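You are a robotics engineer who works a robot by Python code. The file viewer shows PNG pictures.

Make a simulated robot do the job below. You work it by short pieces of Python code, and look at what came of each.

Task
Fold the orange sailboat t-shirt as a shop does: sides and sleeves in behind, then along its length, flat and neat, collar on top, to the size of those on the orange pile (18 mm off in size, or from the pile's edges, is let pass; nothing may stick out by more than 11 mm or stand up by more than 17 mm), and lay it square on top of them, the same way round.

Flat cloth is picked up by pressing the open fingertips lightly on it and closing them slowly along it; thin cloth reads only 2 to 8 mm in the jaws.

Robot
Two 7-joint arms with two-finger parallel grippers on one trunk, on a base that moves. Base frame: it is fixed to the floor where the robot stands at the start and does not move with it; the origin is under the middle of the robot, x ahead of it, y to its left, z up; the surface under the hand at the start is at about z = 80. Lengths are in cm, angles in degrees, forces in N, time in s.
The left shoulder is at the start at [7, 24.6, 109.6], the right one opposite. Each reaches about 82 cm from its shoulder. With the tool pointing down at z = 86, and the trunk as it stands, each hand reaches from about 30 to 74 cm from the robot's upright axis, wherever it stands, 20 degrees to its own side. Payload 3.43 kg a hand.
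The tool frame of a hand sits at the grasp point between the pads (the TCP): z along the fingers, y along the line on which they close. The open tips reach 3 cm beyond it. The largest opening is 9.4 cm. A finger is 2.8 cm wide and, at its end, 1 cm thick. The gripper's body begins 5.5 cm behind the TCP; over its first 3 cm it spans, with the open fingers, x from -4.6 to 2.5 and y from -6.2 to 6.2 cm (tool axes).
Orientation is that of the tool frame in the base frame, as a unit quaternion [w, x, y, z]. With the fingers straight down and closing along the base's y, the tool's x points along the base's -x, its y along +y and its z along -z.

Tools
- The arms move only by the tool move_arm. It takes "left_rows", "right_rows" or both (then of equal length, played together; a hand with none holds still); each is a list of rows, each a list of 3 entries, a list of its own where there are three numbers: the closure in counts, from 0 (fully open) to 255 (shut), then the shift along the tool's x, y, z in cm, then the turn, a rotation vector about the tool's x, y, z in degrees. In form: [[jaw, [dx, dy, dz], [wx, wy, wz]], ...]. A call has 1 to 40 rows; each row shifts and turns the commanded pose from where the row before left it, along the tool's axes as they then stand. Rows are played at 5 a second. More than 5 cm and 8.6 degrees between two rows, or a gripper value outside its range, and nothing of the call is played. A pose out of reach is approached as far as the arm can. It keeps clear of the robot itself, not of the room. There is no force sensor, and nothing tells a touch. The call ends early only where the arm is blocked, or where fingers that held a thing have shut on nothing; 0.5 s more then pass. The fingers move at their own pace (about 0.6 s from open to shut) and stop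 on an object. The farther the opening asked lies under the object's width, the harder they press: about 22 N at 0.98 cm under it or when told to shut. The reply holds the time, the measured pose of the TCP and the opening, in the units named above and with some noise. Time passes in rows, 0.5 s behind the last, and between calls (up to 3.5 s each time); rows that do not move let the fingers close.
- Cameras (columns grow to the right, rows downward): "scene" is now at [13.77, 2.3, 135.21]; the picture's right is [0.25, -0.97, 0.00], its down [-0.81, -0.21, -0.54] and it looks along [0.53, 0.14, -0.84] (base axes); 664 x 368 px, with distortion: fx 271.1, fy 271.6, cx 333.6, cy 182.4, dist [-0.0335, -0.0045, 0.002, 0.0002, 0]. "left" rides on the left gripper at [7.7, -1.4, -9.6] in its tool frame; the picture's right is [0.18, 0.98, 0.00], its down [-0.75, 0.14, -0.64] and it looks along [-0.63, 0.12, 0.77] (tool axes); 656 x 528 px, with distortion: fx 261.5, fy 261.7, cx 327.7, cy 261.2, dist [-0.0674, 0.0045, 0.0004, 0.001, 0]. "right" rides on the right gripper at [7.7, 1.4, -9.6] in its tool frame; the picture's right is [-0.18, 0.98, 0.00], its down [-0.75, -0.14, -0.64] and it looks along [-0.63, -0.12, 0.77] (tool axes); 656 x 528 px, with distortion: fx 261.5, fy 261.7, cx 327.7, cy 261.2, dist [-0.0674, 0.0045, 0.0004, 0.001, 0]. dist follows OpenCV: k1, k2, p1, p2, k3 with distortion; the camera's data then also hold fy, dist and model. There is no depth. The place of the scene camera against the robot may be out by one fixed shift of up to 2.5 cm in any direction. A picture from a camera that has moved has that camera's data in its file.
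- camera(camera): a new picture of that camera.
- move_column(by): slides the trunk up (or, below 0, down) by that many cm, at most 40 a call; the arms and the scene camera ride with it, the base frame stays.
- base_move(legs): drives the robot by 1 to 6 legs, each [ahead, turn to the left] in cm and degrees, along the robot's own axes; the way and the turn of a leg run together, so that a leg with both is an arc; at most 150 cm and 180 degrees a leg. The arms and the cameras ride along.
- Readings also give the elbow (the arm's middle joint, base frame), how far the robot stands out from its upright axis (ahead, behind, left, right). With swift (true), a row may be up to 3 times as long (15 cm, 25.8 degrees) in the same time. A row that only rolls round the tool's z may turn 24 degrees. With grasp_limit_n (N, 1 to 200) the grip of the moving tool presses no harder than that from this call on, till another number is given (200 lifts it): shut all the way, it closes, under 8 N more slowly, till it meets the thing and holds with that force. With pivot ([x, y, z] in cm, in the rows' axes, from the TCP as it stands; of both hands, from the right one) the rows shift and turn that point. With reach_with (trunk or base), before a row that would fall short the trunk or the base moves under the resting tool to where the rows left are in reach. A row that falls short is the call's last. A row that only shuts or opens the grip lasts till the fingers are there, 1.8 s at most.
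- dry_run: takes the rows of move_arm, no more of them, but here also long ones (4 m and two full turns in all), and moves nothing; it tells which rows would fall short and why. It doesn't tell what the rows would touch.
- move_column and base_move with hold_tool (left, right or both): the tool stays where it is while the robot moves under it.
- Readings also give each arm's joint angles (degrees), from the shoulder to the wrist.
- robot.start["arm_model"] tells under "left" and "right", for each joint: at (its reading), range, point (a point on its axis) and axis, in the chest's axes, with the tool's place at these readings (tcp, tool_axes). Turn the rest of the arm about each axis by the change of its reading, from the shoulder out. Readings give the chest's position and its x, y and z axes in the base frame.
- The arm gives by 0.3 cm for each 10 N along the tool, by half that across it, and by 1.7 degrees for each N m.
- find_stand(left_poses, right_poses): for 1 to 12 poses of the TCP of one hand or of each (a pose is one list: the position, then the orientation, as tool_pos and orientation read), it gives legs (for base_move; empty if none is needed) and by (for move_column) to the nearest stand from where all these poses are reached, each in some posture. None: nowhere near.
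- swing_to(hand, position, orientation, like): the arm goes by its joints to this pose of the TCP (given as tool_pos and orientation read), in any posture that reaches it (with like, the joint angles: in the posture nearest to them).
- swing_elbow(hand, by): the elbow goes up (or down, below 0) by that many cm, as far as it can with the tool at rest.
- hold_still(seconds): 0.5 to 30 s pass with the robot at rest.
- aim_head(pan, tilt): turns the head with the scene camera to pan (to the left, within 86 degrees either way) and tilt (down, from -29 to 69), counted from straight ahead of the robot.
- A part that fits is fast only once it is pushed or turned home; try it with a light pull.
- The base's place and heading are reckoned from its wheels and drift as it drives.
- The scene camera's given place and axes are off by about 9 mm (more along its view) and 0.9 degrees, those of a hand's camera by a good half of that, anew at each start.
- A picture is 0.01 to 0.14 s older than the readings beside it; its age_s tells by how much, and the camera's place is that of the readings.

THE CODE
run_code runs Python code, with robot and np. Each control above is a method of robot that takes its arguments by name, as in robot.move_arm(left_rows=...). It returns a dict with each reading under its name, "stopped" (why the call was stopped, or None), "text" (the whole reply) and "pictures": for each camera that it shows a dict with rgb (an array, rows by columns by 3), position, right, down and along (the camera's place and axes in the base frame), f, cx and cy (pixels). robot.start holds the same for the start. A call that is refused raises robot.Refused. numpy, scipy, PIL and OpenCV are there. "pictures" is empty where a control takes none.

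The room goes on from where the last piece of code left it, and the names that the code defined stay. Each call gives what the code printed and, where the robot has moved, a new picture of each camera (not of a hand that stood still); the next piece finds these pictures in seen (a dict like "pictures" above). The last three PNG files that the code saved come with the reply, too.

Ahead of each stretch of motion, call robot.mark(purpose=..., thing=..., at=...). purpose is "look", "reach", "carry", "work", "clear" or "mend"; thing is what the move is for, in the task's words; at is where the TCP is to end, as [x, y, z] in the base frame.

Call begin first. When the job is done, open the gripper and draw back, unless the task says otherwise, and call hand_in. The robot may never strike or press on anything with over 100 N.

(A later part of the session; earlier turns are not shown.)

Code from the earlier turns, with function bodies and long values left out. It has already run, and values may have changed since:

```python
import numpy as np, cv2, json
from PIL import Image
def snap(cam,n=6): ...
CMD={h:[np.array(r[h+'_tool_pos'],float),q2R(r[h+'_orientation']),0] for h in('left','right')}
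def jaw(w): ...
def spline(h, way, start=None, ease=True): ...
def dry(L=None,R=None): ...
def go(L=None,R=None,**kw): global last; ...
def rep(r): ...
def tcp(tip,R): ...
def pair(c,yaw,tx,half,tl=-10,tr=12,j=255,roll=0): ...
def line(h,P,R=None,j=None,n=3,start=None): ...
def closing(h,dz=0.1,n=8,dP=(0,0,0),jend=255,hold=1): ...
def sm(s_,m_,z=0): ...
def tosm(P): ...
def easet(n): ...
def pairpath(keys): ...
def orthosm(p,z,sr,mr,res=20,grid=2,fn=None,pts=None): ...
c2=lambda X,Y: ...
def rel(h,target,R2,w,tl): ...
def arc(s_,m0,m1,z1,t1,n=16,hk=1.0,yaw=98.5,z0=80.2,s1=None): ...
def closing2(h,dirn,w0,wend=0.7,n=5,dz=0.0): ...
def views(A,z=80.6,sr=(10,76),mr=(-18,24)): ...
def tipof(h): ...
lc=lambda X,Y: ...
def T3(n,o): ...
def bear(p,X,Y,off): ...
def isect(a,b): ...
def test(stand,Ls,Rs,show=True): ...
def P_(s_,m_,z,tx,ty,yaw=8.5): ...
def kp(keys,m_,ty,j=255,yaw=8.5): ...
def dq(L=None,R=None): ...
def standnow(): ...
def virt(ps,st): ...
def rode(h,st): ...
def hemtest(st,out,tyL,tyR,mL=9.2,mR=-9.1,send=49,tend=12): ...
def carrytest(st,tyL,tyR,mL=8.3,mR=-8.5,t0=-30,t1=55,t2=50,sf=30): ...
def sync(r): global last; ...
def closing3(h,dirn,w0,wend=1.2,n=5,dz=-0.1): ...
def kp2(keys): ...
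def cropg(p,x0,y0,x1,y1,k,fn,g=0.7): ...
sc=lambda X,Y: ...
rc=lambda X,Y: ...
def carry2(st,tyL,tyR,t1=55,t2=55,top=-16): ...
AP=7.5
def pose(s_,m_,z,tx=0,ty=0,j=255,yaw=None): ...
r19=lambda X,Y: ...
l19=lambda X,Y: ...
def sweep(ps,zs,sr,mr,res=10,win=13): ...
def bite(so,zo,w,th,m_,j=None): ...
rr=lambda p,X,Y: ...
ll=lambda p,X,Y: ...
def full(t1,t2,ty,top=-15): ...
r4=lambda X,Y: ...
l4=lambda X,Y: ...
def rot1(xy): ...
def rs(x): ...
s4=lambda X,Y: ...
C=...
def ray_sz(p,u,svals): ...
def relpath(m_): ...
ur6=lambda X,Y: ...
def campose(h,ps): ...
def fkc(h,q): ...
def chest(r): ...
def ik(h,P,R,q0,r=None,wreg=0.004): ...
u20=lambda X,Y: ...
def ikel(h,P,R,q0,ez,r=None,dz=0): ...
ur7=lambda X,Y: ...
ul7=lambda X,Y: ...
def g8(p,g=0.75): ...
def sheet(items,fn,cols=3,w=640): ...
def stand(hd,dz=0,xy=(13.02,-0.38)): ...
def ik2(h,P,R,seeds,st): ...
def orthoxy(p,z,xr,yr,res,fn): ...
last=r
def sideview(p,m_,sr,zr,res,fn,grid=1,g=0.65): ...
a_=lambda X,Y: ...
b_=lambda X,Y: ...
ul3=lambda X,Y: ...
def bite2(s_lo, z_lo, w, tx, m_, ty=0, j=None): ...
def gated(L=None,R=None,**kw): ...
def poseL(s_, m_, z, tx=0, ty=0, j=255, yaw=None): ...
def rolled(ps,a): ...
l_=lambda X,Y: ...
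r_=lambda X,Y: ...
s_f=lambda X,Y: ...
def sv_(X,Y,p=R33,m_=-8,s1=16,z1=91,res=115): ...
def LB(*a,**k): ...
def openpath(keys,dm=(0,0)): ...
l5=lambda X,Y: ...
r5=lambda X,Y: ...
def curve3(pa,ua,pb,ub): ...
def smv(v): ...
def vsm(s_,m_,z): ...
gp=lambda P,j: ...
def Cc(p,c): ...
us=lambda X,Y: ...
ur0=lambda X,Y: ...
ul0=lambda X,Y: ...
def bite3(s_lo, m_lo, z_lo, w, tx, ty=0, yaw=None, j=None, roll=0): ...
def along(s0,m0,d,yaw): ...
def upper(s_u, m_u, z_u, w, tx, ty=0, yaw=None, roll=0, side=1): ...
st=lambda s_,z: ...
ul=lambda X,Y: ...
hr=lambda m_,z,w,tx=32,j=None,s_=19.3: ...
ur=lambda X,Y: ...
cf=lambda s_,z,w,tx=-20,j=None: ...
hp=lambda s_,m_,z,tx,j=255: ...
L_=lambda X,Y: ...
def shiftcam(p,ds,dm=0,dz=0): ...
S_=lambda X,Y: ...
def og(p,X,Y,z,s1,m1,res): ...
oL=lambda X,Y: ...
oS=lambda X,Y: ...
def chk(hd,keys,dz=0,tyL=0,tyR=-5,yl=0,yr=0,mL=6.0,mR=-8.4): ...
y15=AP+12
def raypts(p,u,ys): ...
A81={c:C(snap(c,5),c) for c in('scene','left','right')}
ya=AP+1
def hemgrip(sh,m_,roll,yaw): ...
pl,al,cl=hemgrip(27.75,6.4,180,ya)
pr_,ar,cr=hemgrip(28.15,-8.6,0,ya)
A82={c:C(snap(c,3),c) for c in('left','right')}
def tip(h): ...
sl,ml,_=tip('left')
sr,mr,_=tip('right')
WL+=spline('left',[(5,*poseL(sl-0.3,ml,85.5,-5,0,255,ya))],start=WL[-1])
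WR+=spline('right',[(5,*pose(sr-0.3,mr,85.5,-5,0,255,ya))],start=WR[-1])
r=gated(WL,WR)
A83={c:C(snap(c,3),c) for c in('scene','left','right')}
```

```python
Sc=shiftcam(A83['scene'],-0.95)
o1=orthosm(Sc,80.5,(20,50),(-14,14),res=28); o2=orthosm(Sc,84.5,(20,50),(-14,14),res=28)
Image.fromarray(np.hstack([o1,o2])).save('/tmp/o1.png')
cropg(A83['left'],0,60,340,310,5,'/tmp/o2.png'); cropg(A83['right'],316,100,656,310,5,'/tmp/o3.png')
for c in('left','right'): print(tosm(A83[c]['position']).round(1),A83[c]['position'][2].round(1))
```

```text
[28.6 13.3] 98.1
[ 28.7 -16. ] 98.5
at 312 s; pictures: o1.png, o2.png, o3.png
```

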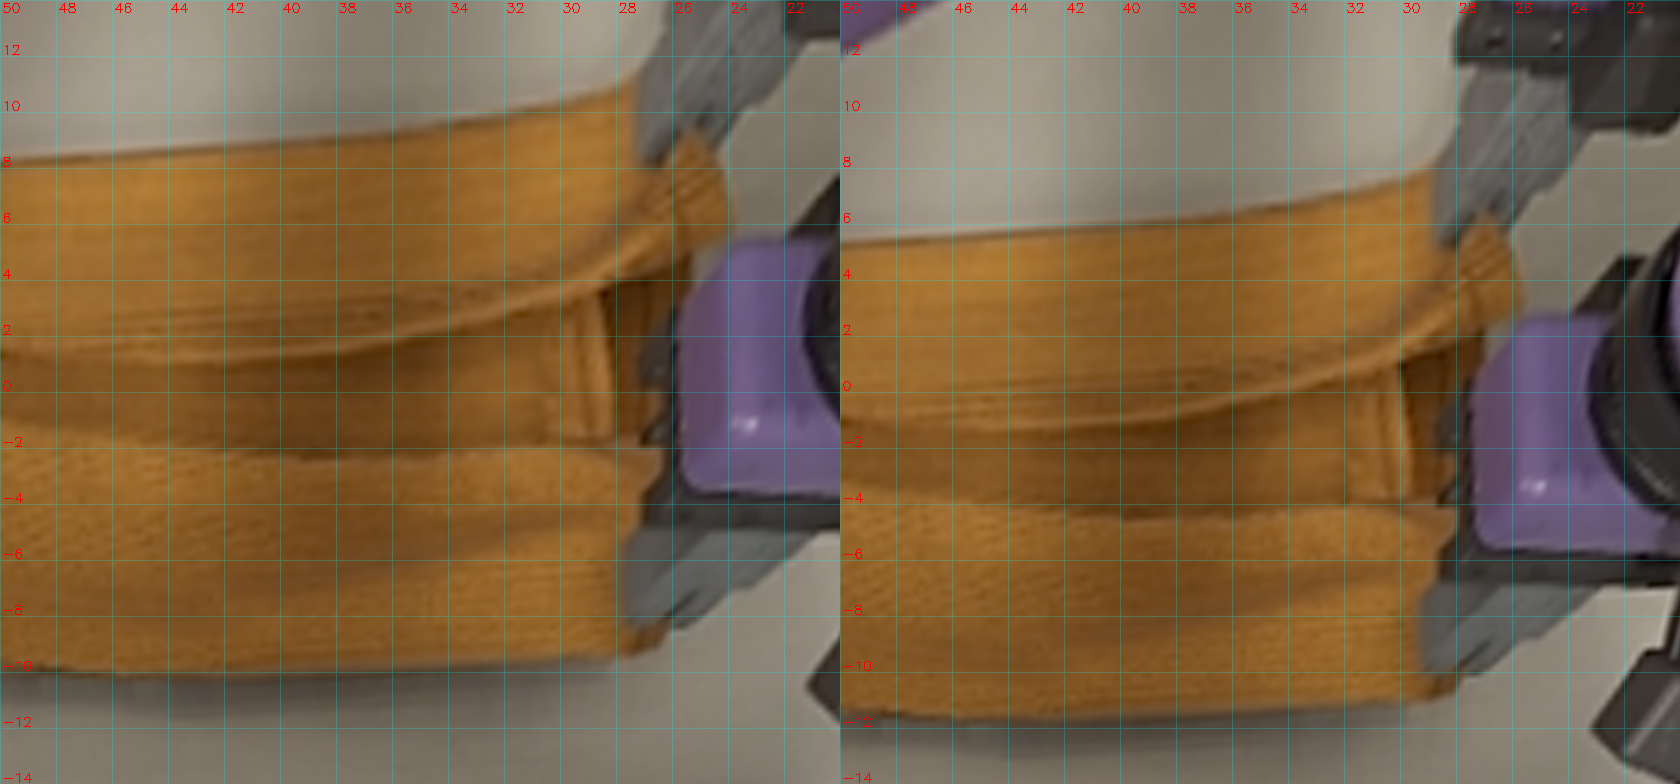

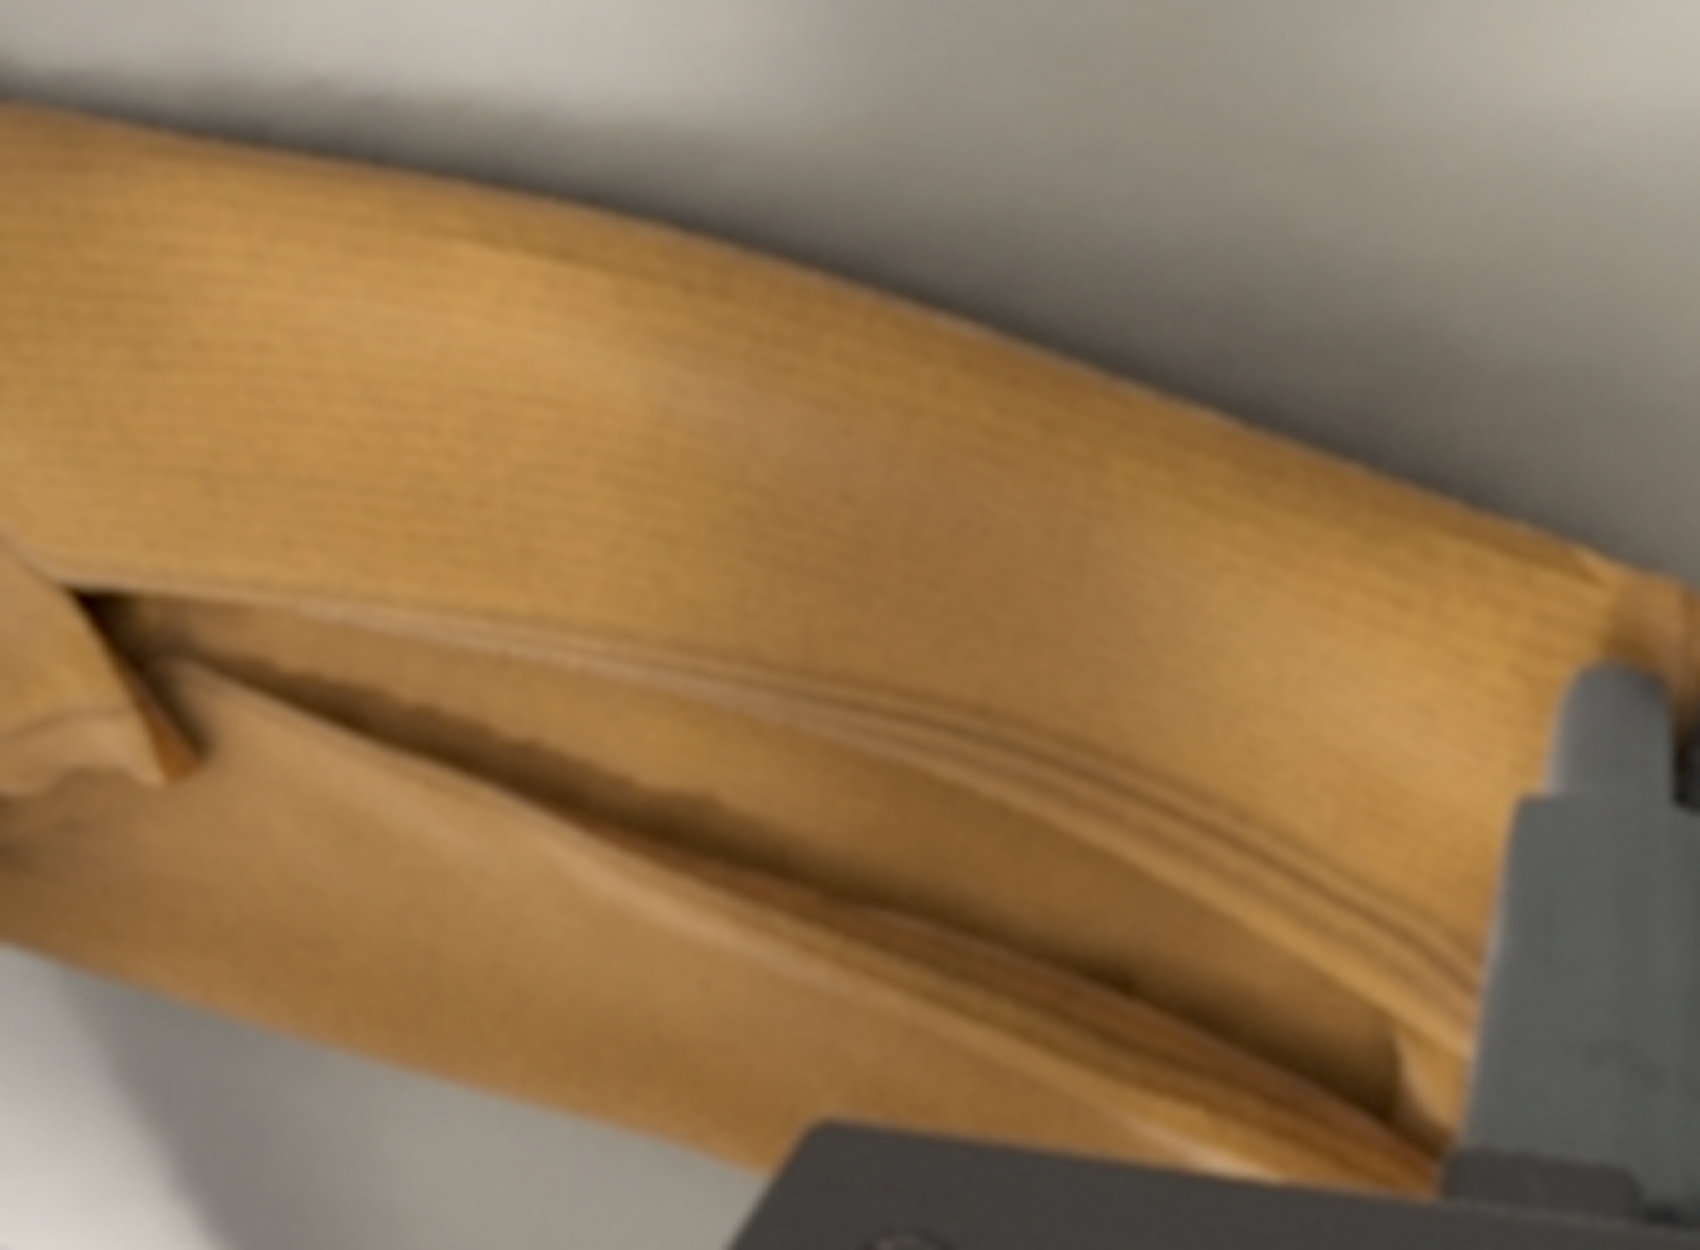

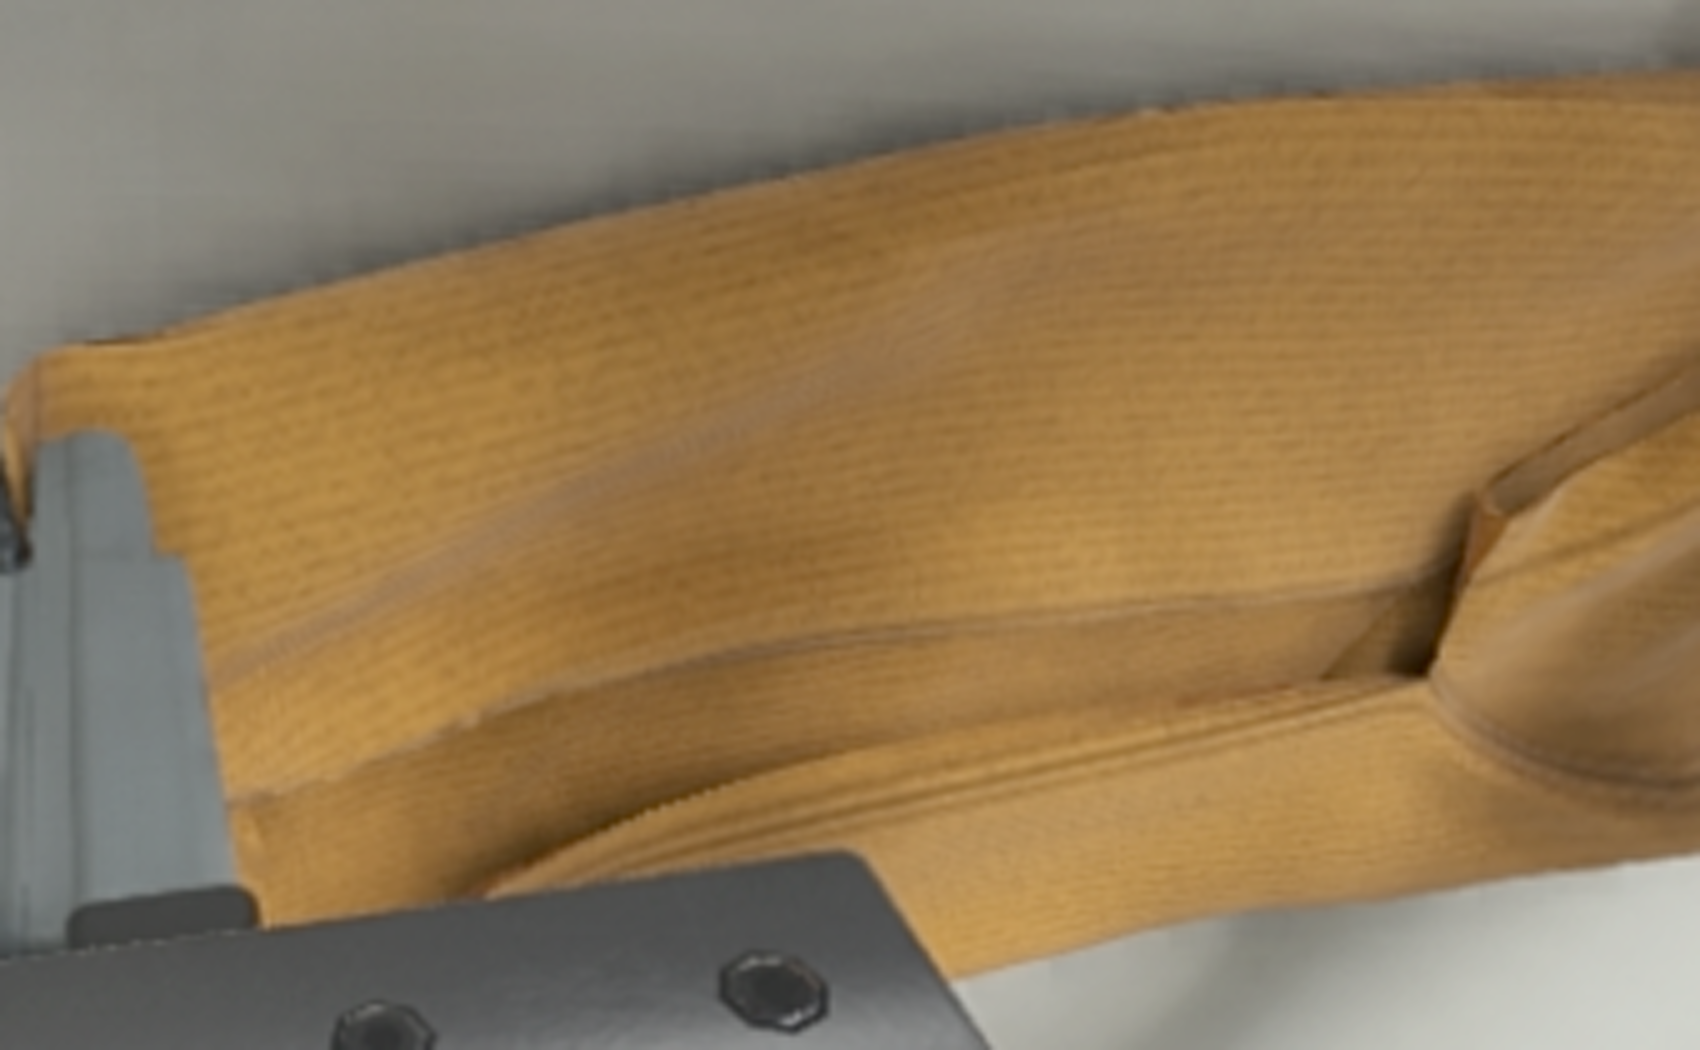

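```python
mL,mR=6.35,-8.7
def both(keys,yaw=None,tyL=0,tyR=0,dsl=-0.4):
    y=ya if yaw is None else yaw
    WL=spline('left',[(k[0],*poseL(k[1]+dsl,mL+(k[4] if len(k)>4 else 0),k[2],k[3],tyL,255,y)) for k in keys])
    WR=spline('right',[(k[0],*pose(k[1],mR+(k[4] if len(k)>4 else 0),k[2],k[3],tyR,255,y)) for k in keys])
    return WL,WR
WL,WR=both([(5,27.0,95,2,0.2),(12,25.4,107.5,14,0.5)],tyR=-3)
print(dq(WL,WR))
robot.mark(purpose='work',thing='hem of the orange sailboat t-shirt (fold along its length)',at=WL[-1][0].tolist())
r=gated(WL,WR)
A84={c:C(snap(c,4),c) for c in('scene','left','right')}
orthosm(A84['left'],80.6,(14,76),(-16,16),res=24,grid=2,fn='/tmp/o1.png')
orthosm(A84['right'],80.6,(14,76),(-16,16),res=24,grid=2,fn='/tmp/o2.png')
```

```text
every row is in reach
every row is in reach {'left': (np.float64(2.24), np.float64(1.99)), 'right': (np.float64(2.24), np.float64(1.99))}
t 314.7 stopped None chest [13.03, -0.38, 109.59]
left [ 66.61 -17.94 110.39] off [ 0.05  0.04 -0.02] [-0.2 -0.1  0.2] w 0.25 q [111.8, -13.5, 91.5, 38.5, -32.2, -110.8, -76.6] elbow [46.3, 12.5, 119.9]
right [ 51.45 -19.66 110.3 ] off [ 0.02 -0.09 -0.11] [ 0.2 -0.2  0.2] w 0.22 q [130.3, 45.3, 81.3, 116.7, -16.6, -133.8, 105.9] elbow [34.7, -45.0, 123.8]
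at 315 s; pictures: scene, right, left, o1.png, o2.png
```

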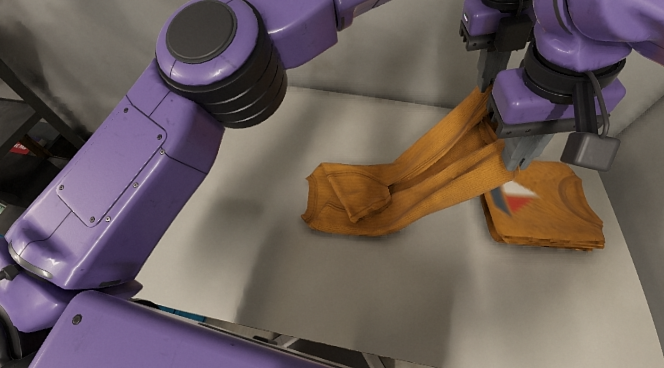

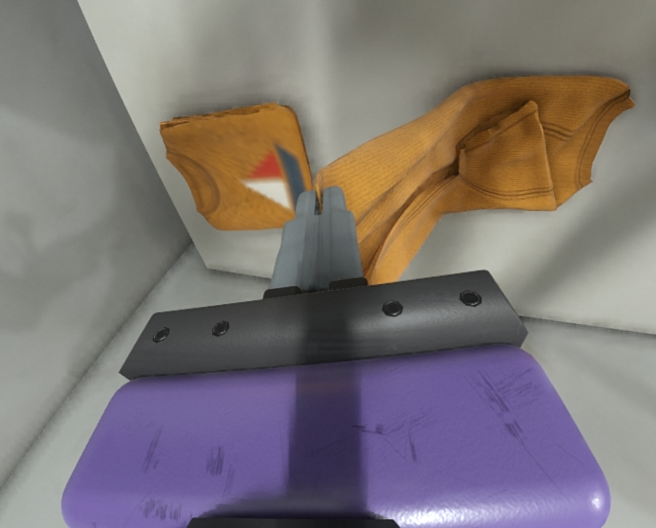

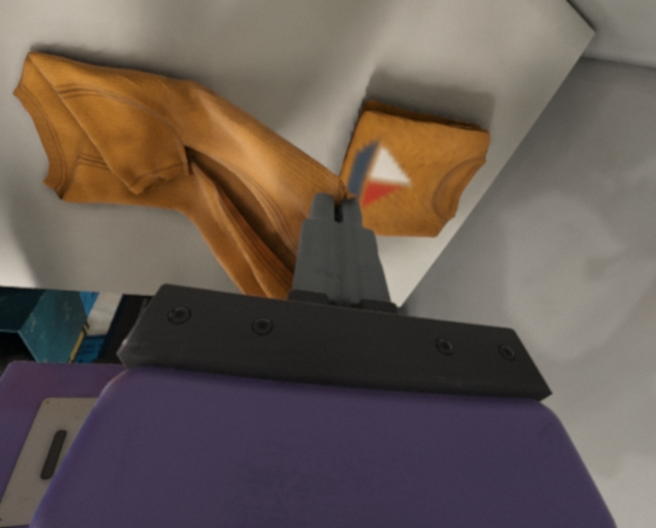

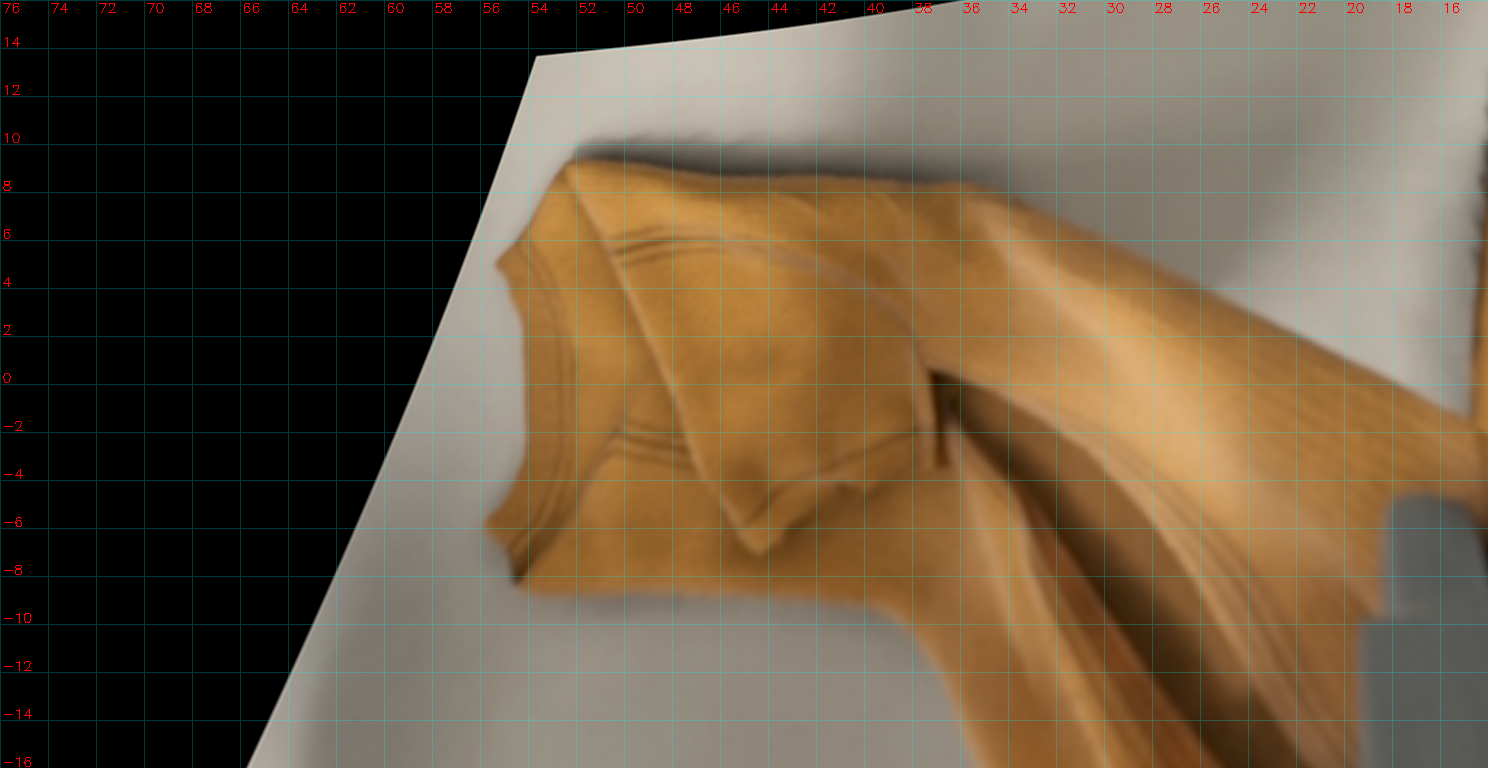

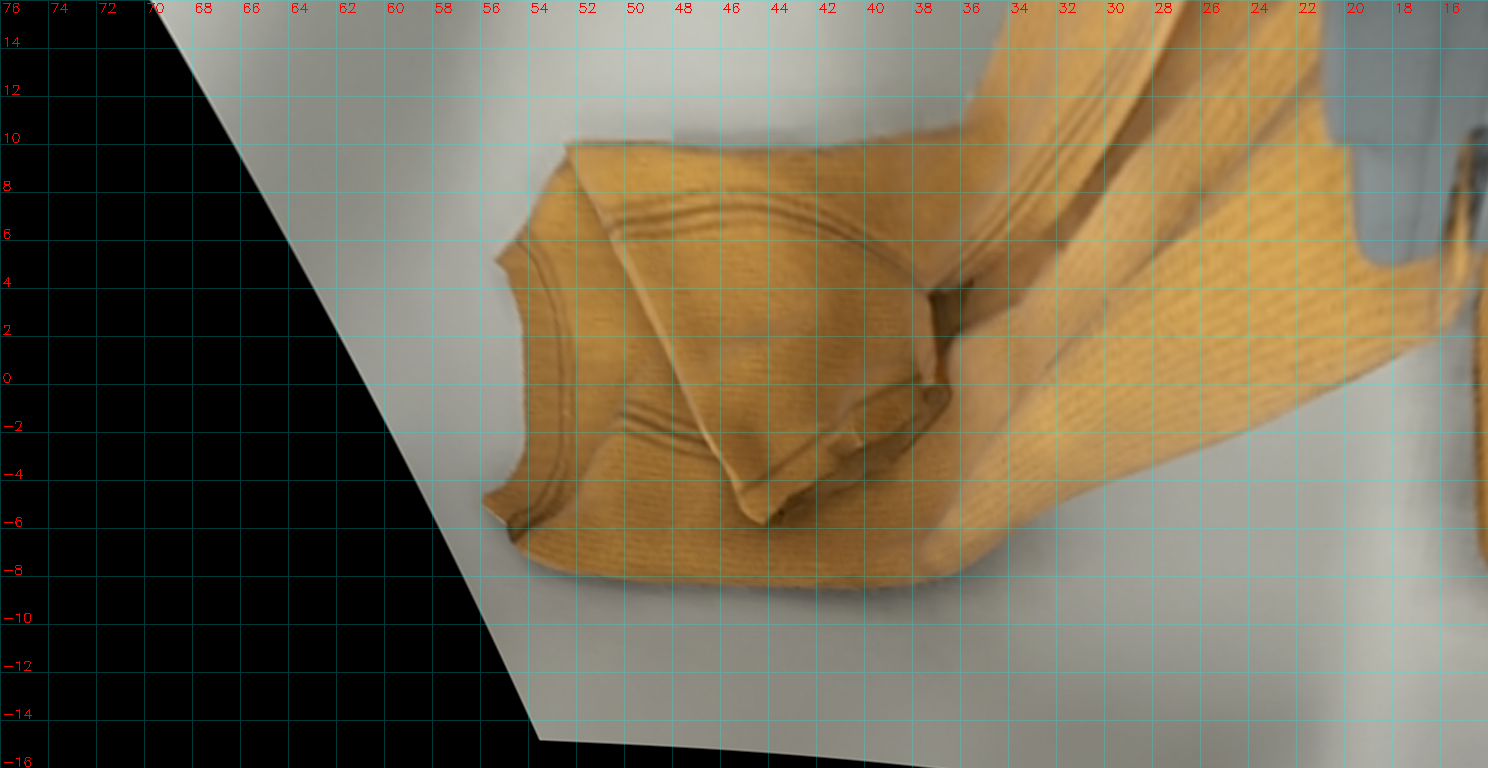

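```python
def arckeys(sc,txe):
    f=sc-24.9+1.2
    return [(5,f-2.5,103.3,14,1.0),(9,f+7.5,101.2,20,1.3),(13,f+15.5,94.5,txe-3,1.4),(17,f+19,86.5,txe,1.4),(20,sc-4.5,82.2,txe,1.4)]
for sc in(55.6,53.6):
  for txe in(25,32):
    WL,WR=both(arckeys(sc,txe),tyR=-3)
    a=bite3(sc+0.8,7,80.5,4,txe,0,AP,None,180); b=bite3(sc+0.8,-6.5,80.5,4,txe,0,AP,None,0)
    WL+=spline('left',[(5,*a)],start=WL[-1]); WR+=spline('right',[(5,*b)],start=WR[-1])
    print(sc,txe,dq(WL,WR))
    q=np.array(last['right_joint angles'])
    for w in WR[::3]+[WR[-1]]: q,e,Pj=ik('right',w[0],w[1],q)
    print('   R',q.round(0),round(e,2),Pj[3].round(0))
    q=np.array(last['left_joint angles'])
    for w in WL[::3]+[WL[-1]]: q,e,Pj=ik('left',w[0],w[1],q)
    print('   L',q.round(0),round(e,2),Pj[3].round(0))
```

```text
55.6 25 every row is in reach
   R [ 100.  -23.   68.   74.  -40. -114.  119.] 0.0 [ 45. -13. 113.]
   L [  81.   58.   87.  109.  -66.  -70. -102.] 0.0 [ 41.  45. 107.]
55.6 32 right hand would fall short: row 25 (row 25: the arm would meet the robot's body; short by 0.4 cm and 0.0 degrees; the last pose is in reach with the trunk moved by -5.0 cm
   R [  75.  -23.   86.   68.  -35. -164.  153.] 0.26 [ 44. -13. 103.]
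   L [  76.   61.   90.  110.  -64.  -64. -110.] 0.0 [ 39.  47. 106.]
53.6 25 every row is in reach
   R [  99.  -19.   69.   79.  -41. -114.  120.] 0.0 [ 45. -15. 113.]
   L [ 81.  54.  87. 108. -67. -70. -99.] 0.0 [ 42.  44. 106.]
53.6 32 every row is in reach
   R [  94.  -23.   70.   72.  -37. -129.  128.] 0.0 [ 45. -13. 111.]
   L [  77.   58.   90.  109.  -65.  -63. -107.] 0.0 [ 40.  46. 106.]
at 315 s; pictures: scene
```

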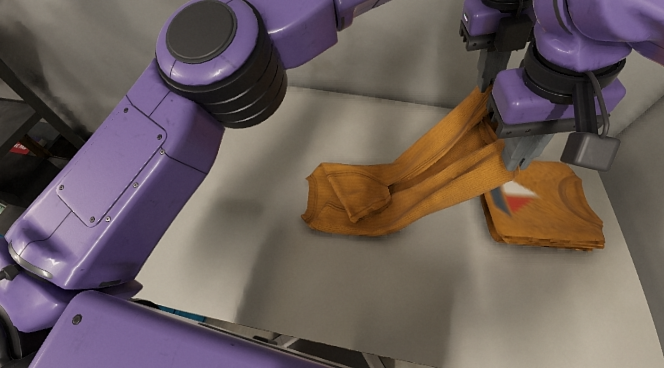

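```python
sc=53.8; f=sc-24.9+1.2
keys=[(3,23.4,107.3,16,0.7),(8,f-2.8,103.2,15,1.1),(12,f+7,101.2,20,1.35),(16,f+14.5,94.8,24,1.4),(20,f+17.8,86.8,27,1.4)]
WL,WR=both(keys,tyR=-3)
robot.mark(purpose='work',thing='hem of the orange sailboat t-shirt (fold along its length)',at=WL[-1][0].tolist())
r=gated(WL,WR)
A85={c:C(snap(c,4),c) for c in('scene','left','right')}
orthosm(A85['left'],80.6,(20,60),(-14,14),res=32,grid=1,fn='/tmp/o1.png')
orthosm(A85['right'],80.6,(20,60),(-14,14),res=32,grid=1,fn='/tmp/o2.png')
```

```text
every row is in reach {'left': (np.float64(3.23), np.float64(1.36)), 'right': (np.float64(3.23), np.float64(1.36))}
t 319.8 stopped None chest [13.02, -0.37, 109.6]
left [64.48  5.08 89.37] off [ 0.06  0.01 -0.1 ] [0.1 0.1 0.1] w 0.25 q [84.9, 47.0, 90.7, 104.6, -63.4, -74.0, -92.0] elbow [44.5, 41.5, 107.7]
right [49.36  3.47 89.42] off [ 0.07 -0.01 -0.05] [0.3 0.1 0.1] w 0.22 q [108.9, -9.0, 71.6, 93.9, -38.3, -116.3, 123.1] elbow [45.8, -19.8, 117.8]
at 328 s; pictures: scene, right, left, o1.png, o2.png
```

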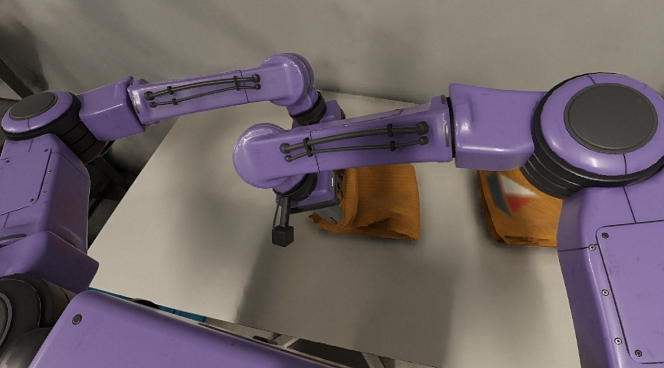

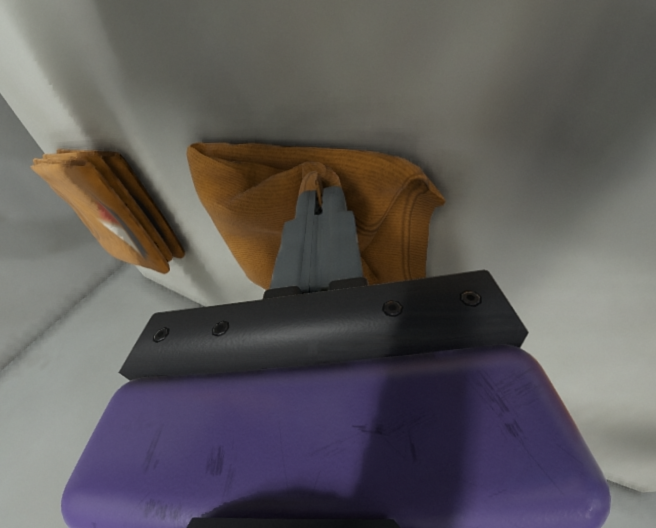

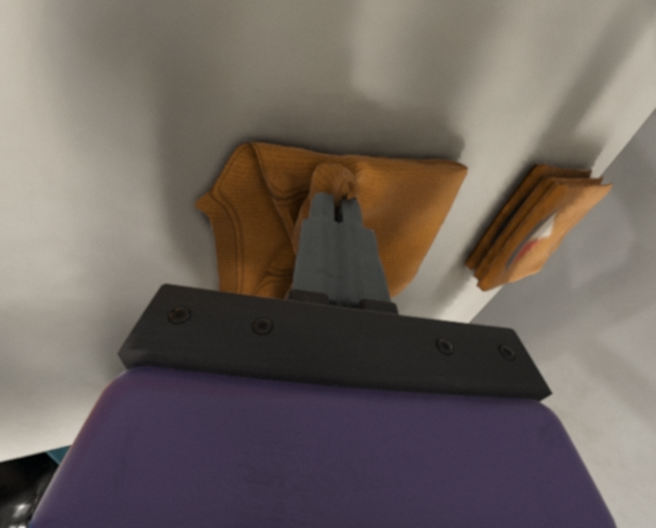

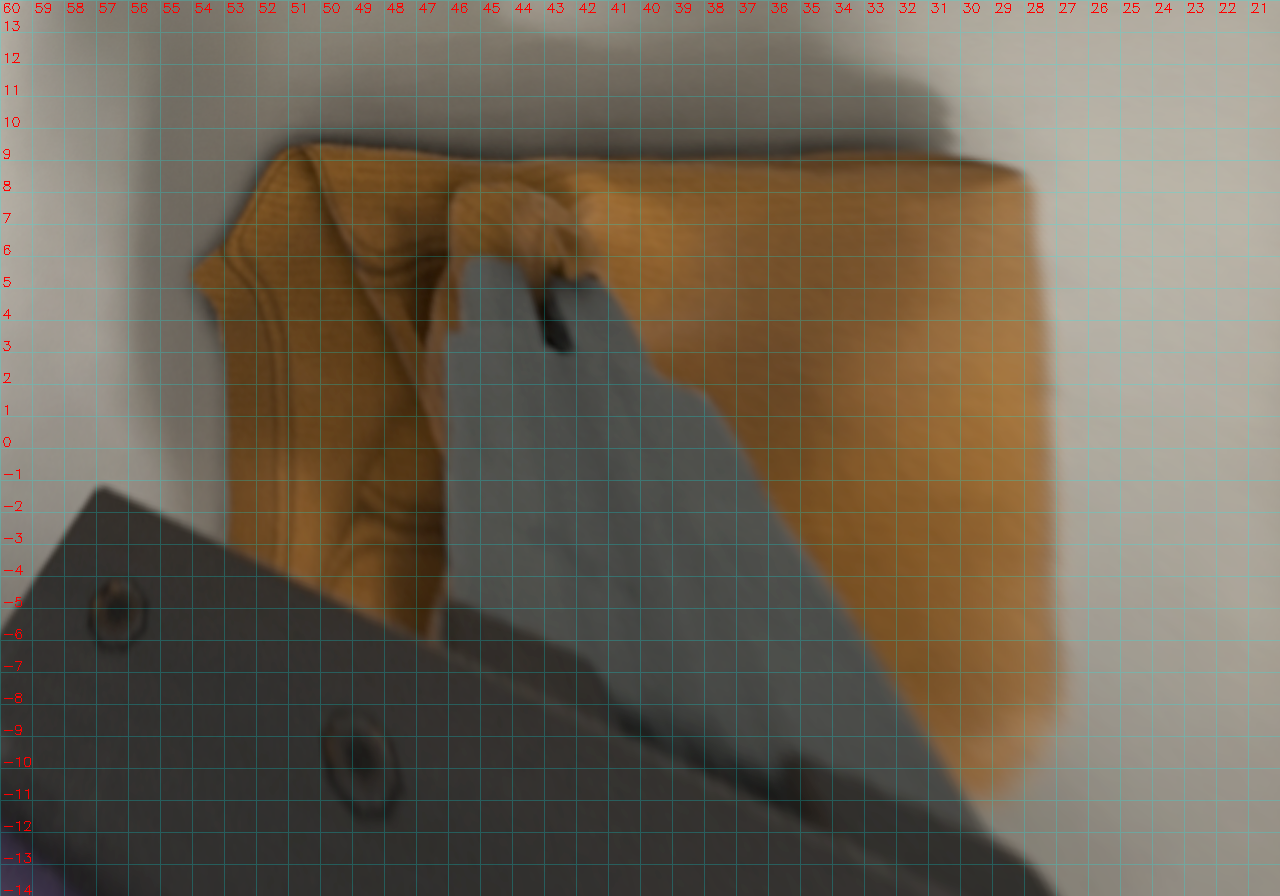

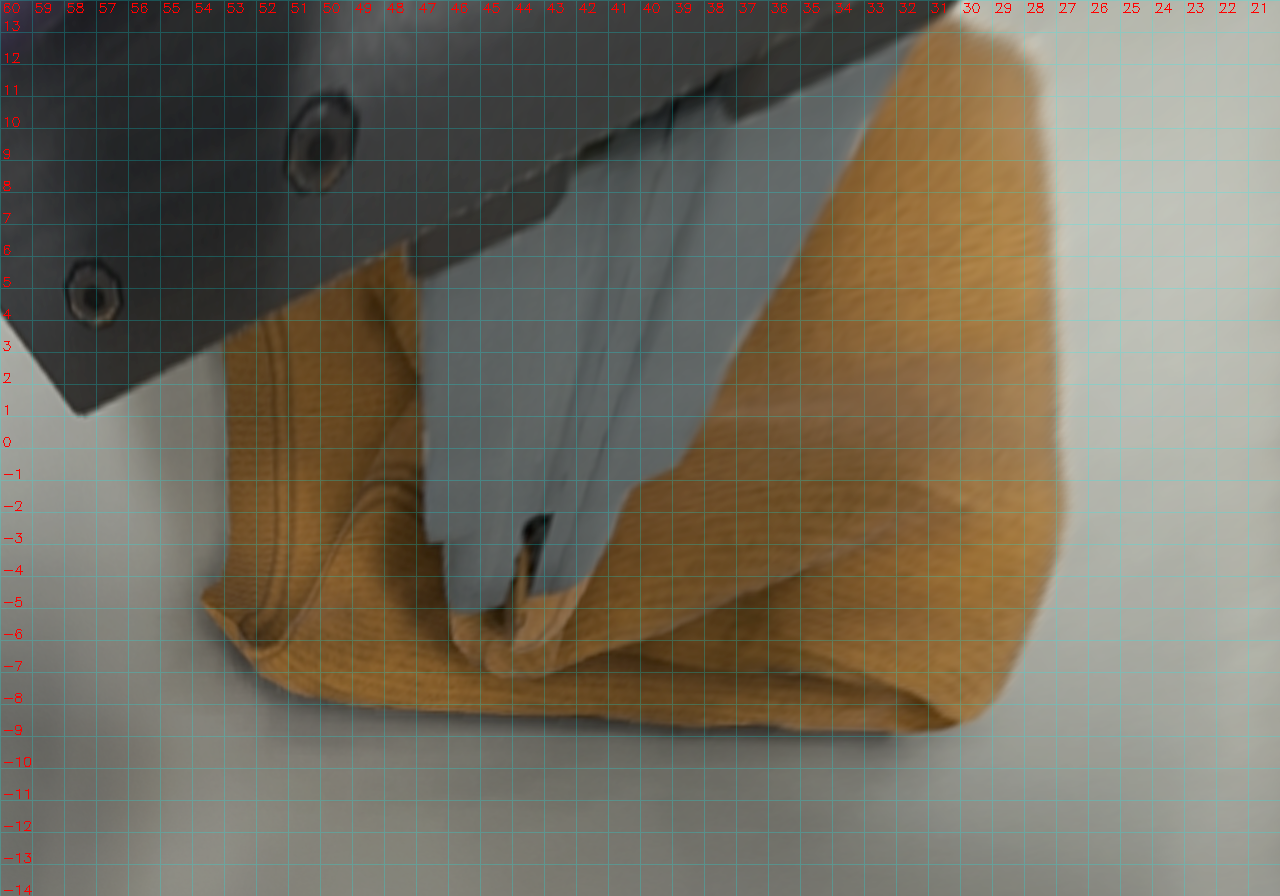

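```python
cropg(A85['scene'],295,150,435,255,12,'/tmp/o1.png',g=0.6)
cropg(A85['right'],170,120,470,310,6,'/tmp/o2.png',g=0.6)
cropg(A85['left'],180,120,480,310,6,'/tmp/o3.png',g=0.6)
for c in('left','right'): print(tosm(A85[c]['position']).round(1),A85[c]['position'][2].round(1))
```

```text
[54.8 14.6] 97.2
[ 54.8 -15.2] 97.3
at 328 s; pictures: o1.png, o2.png, o3.png
```

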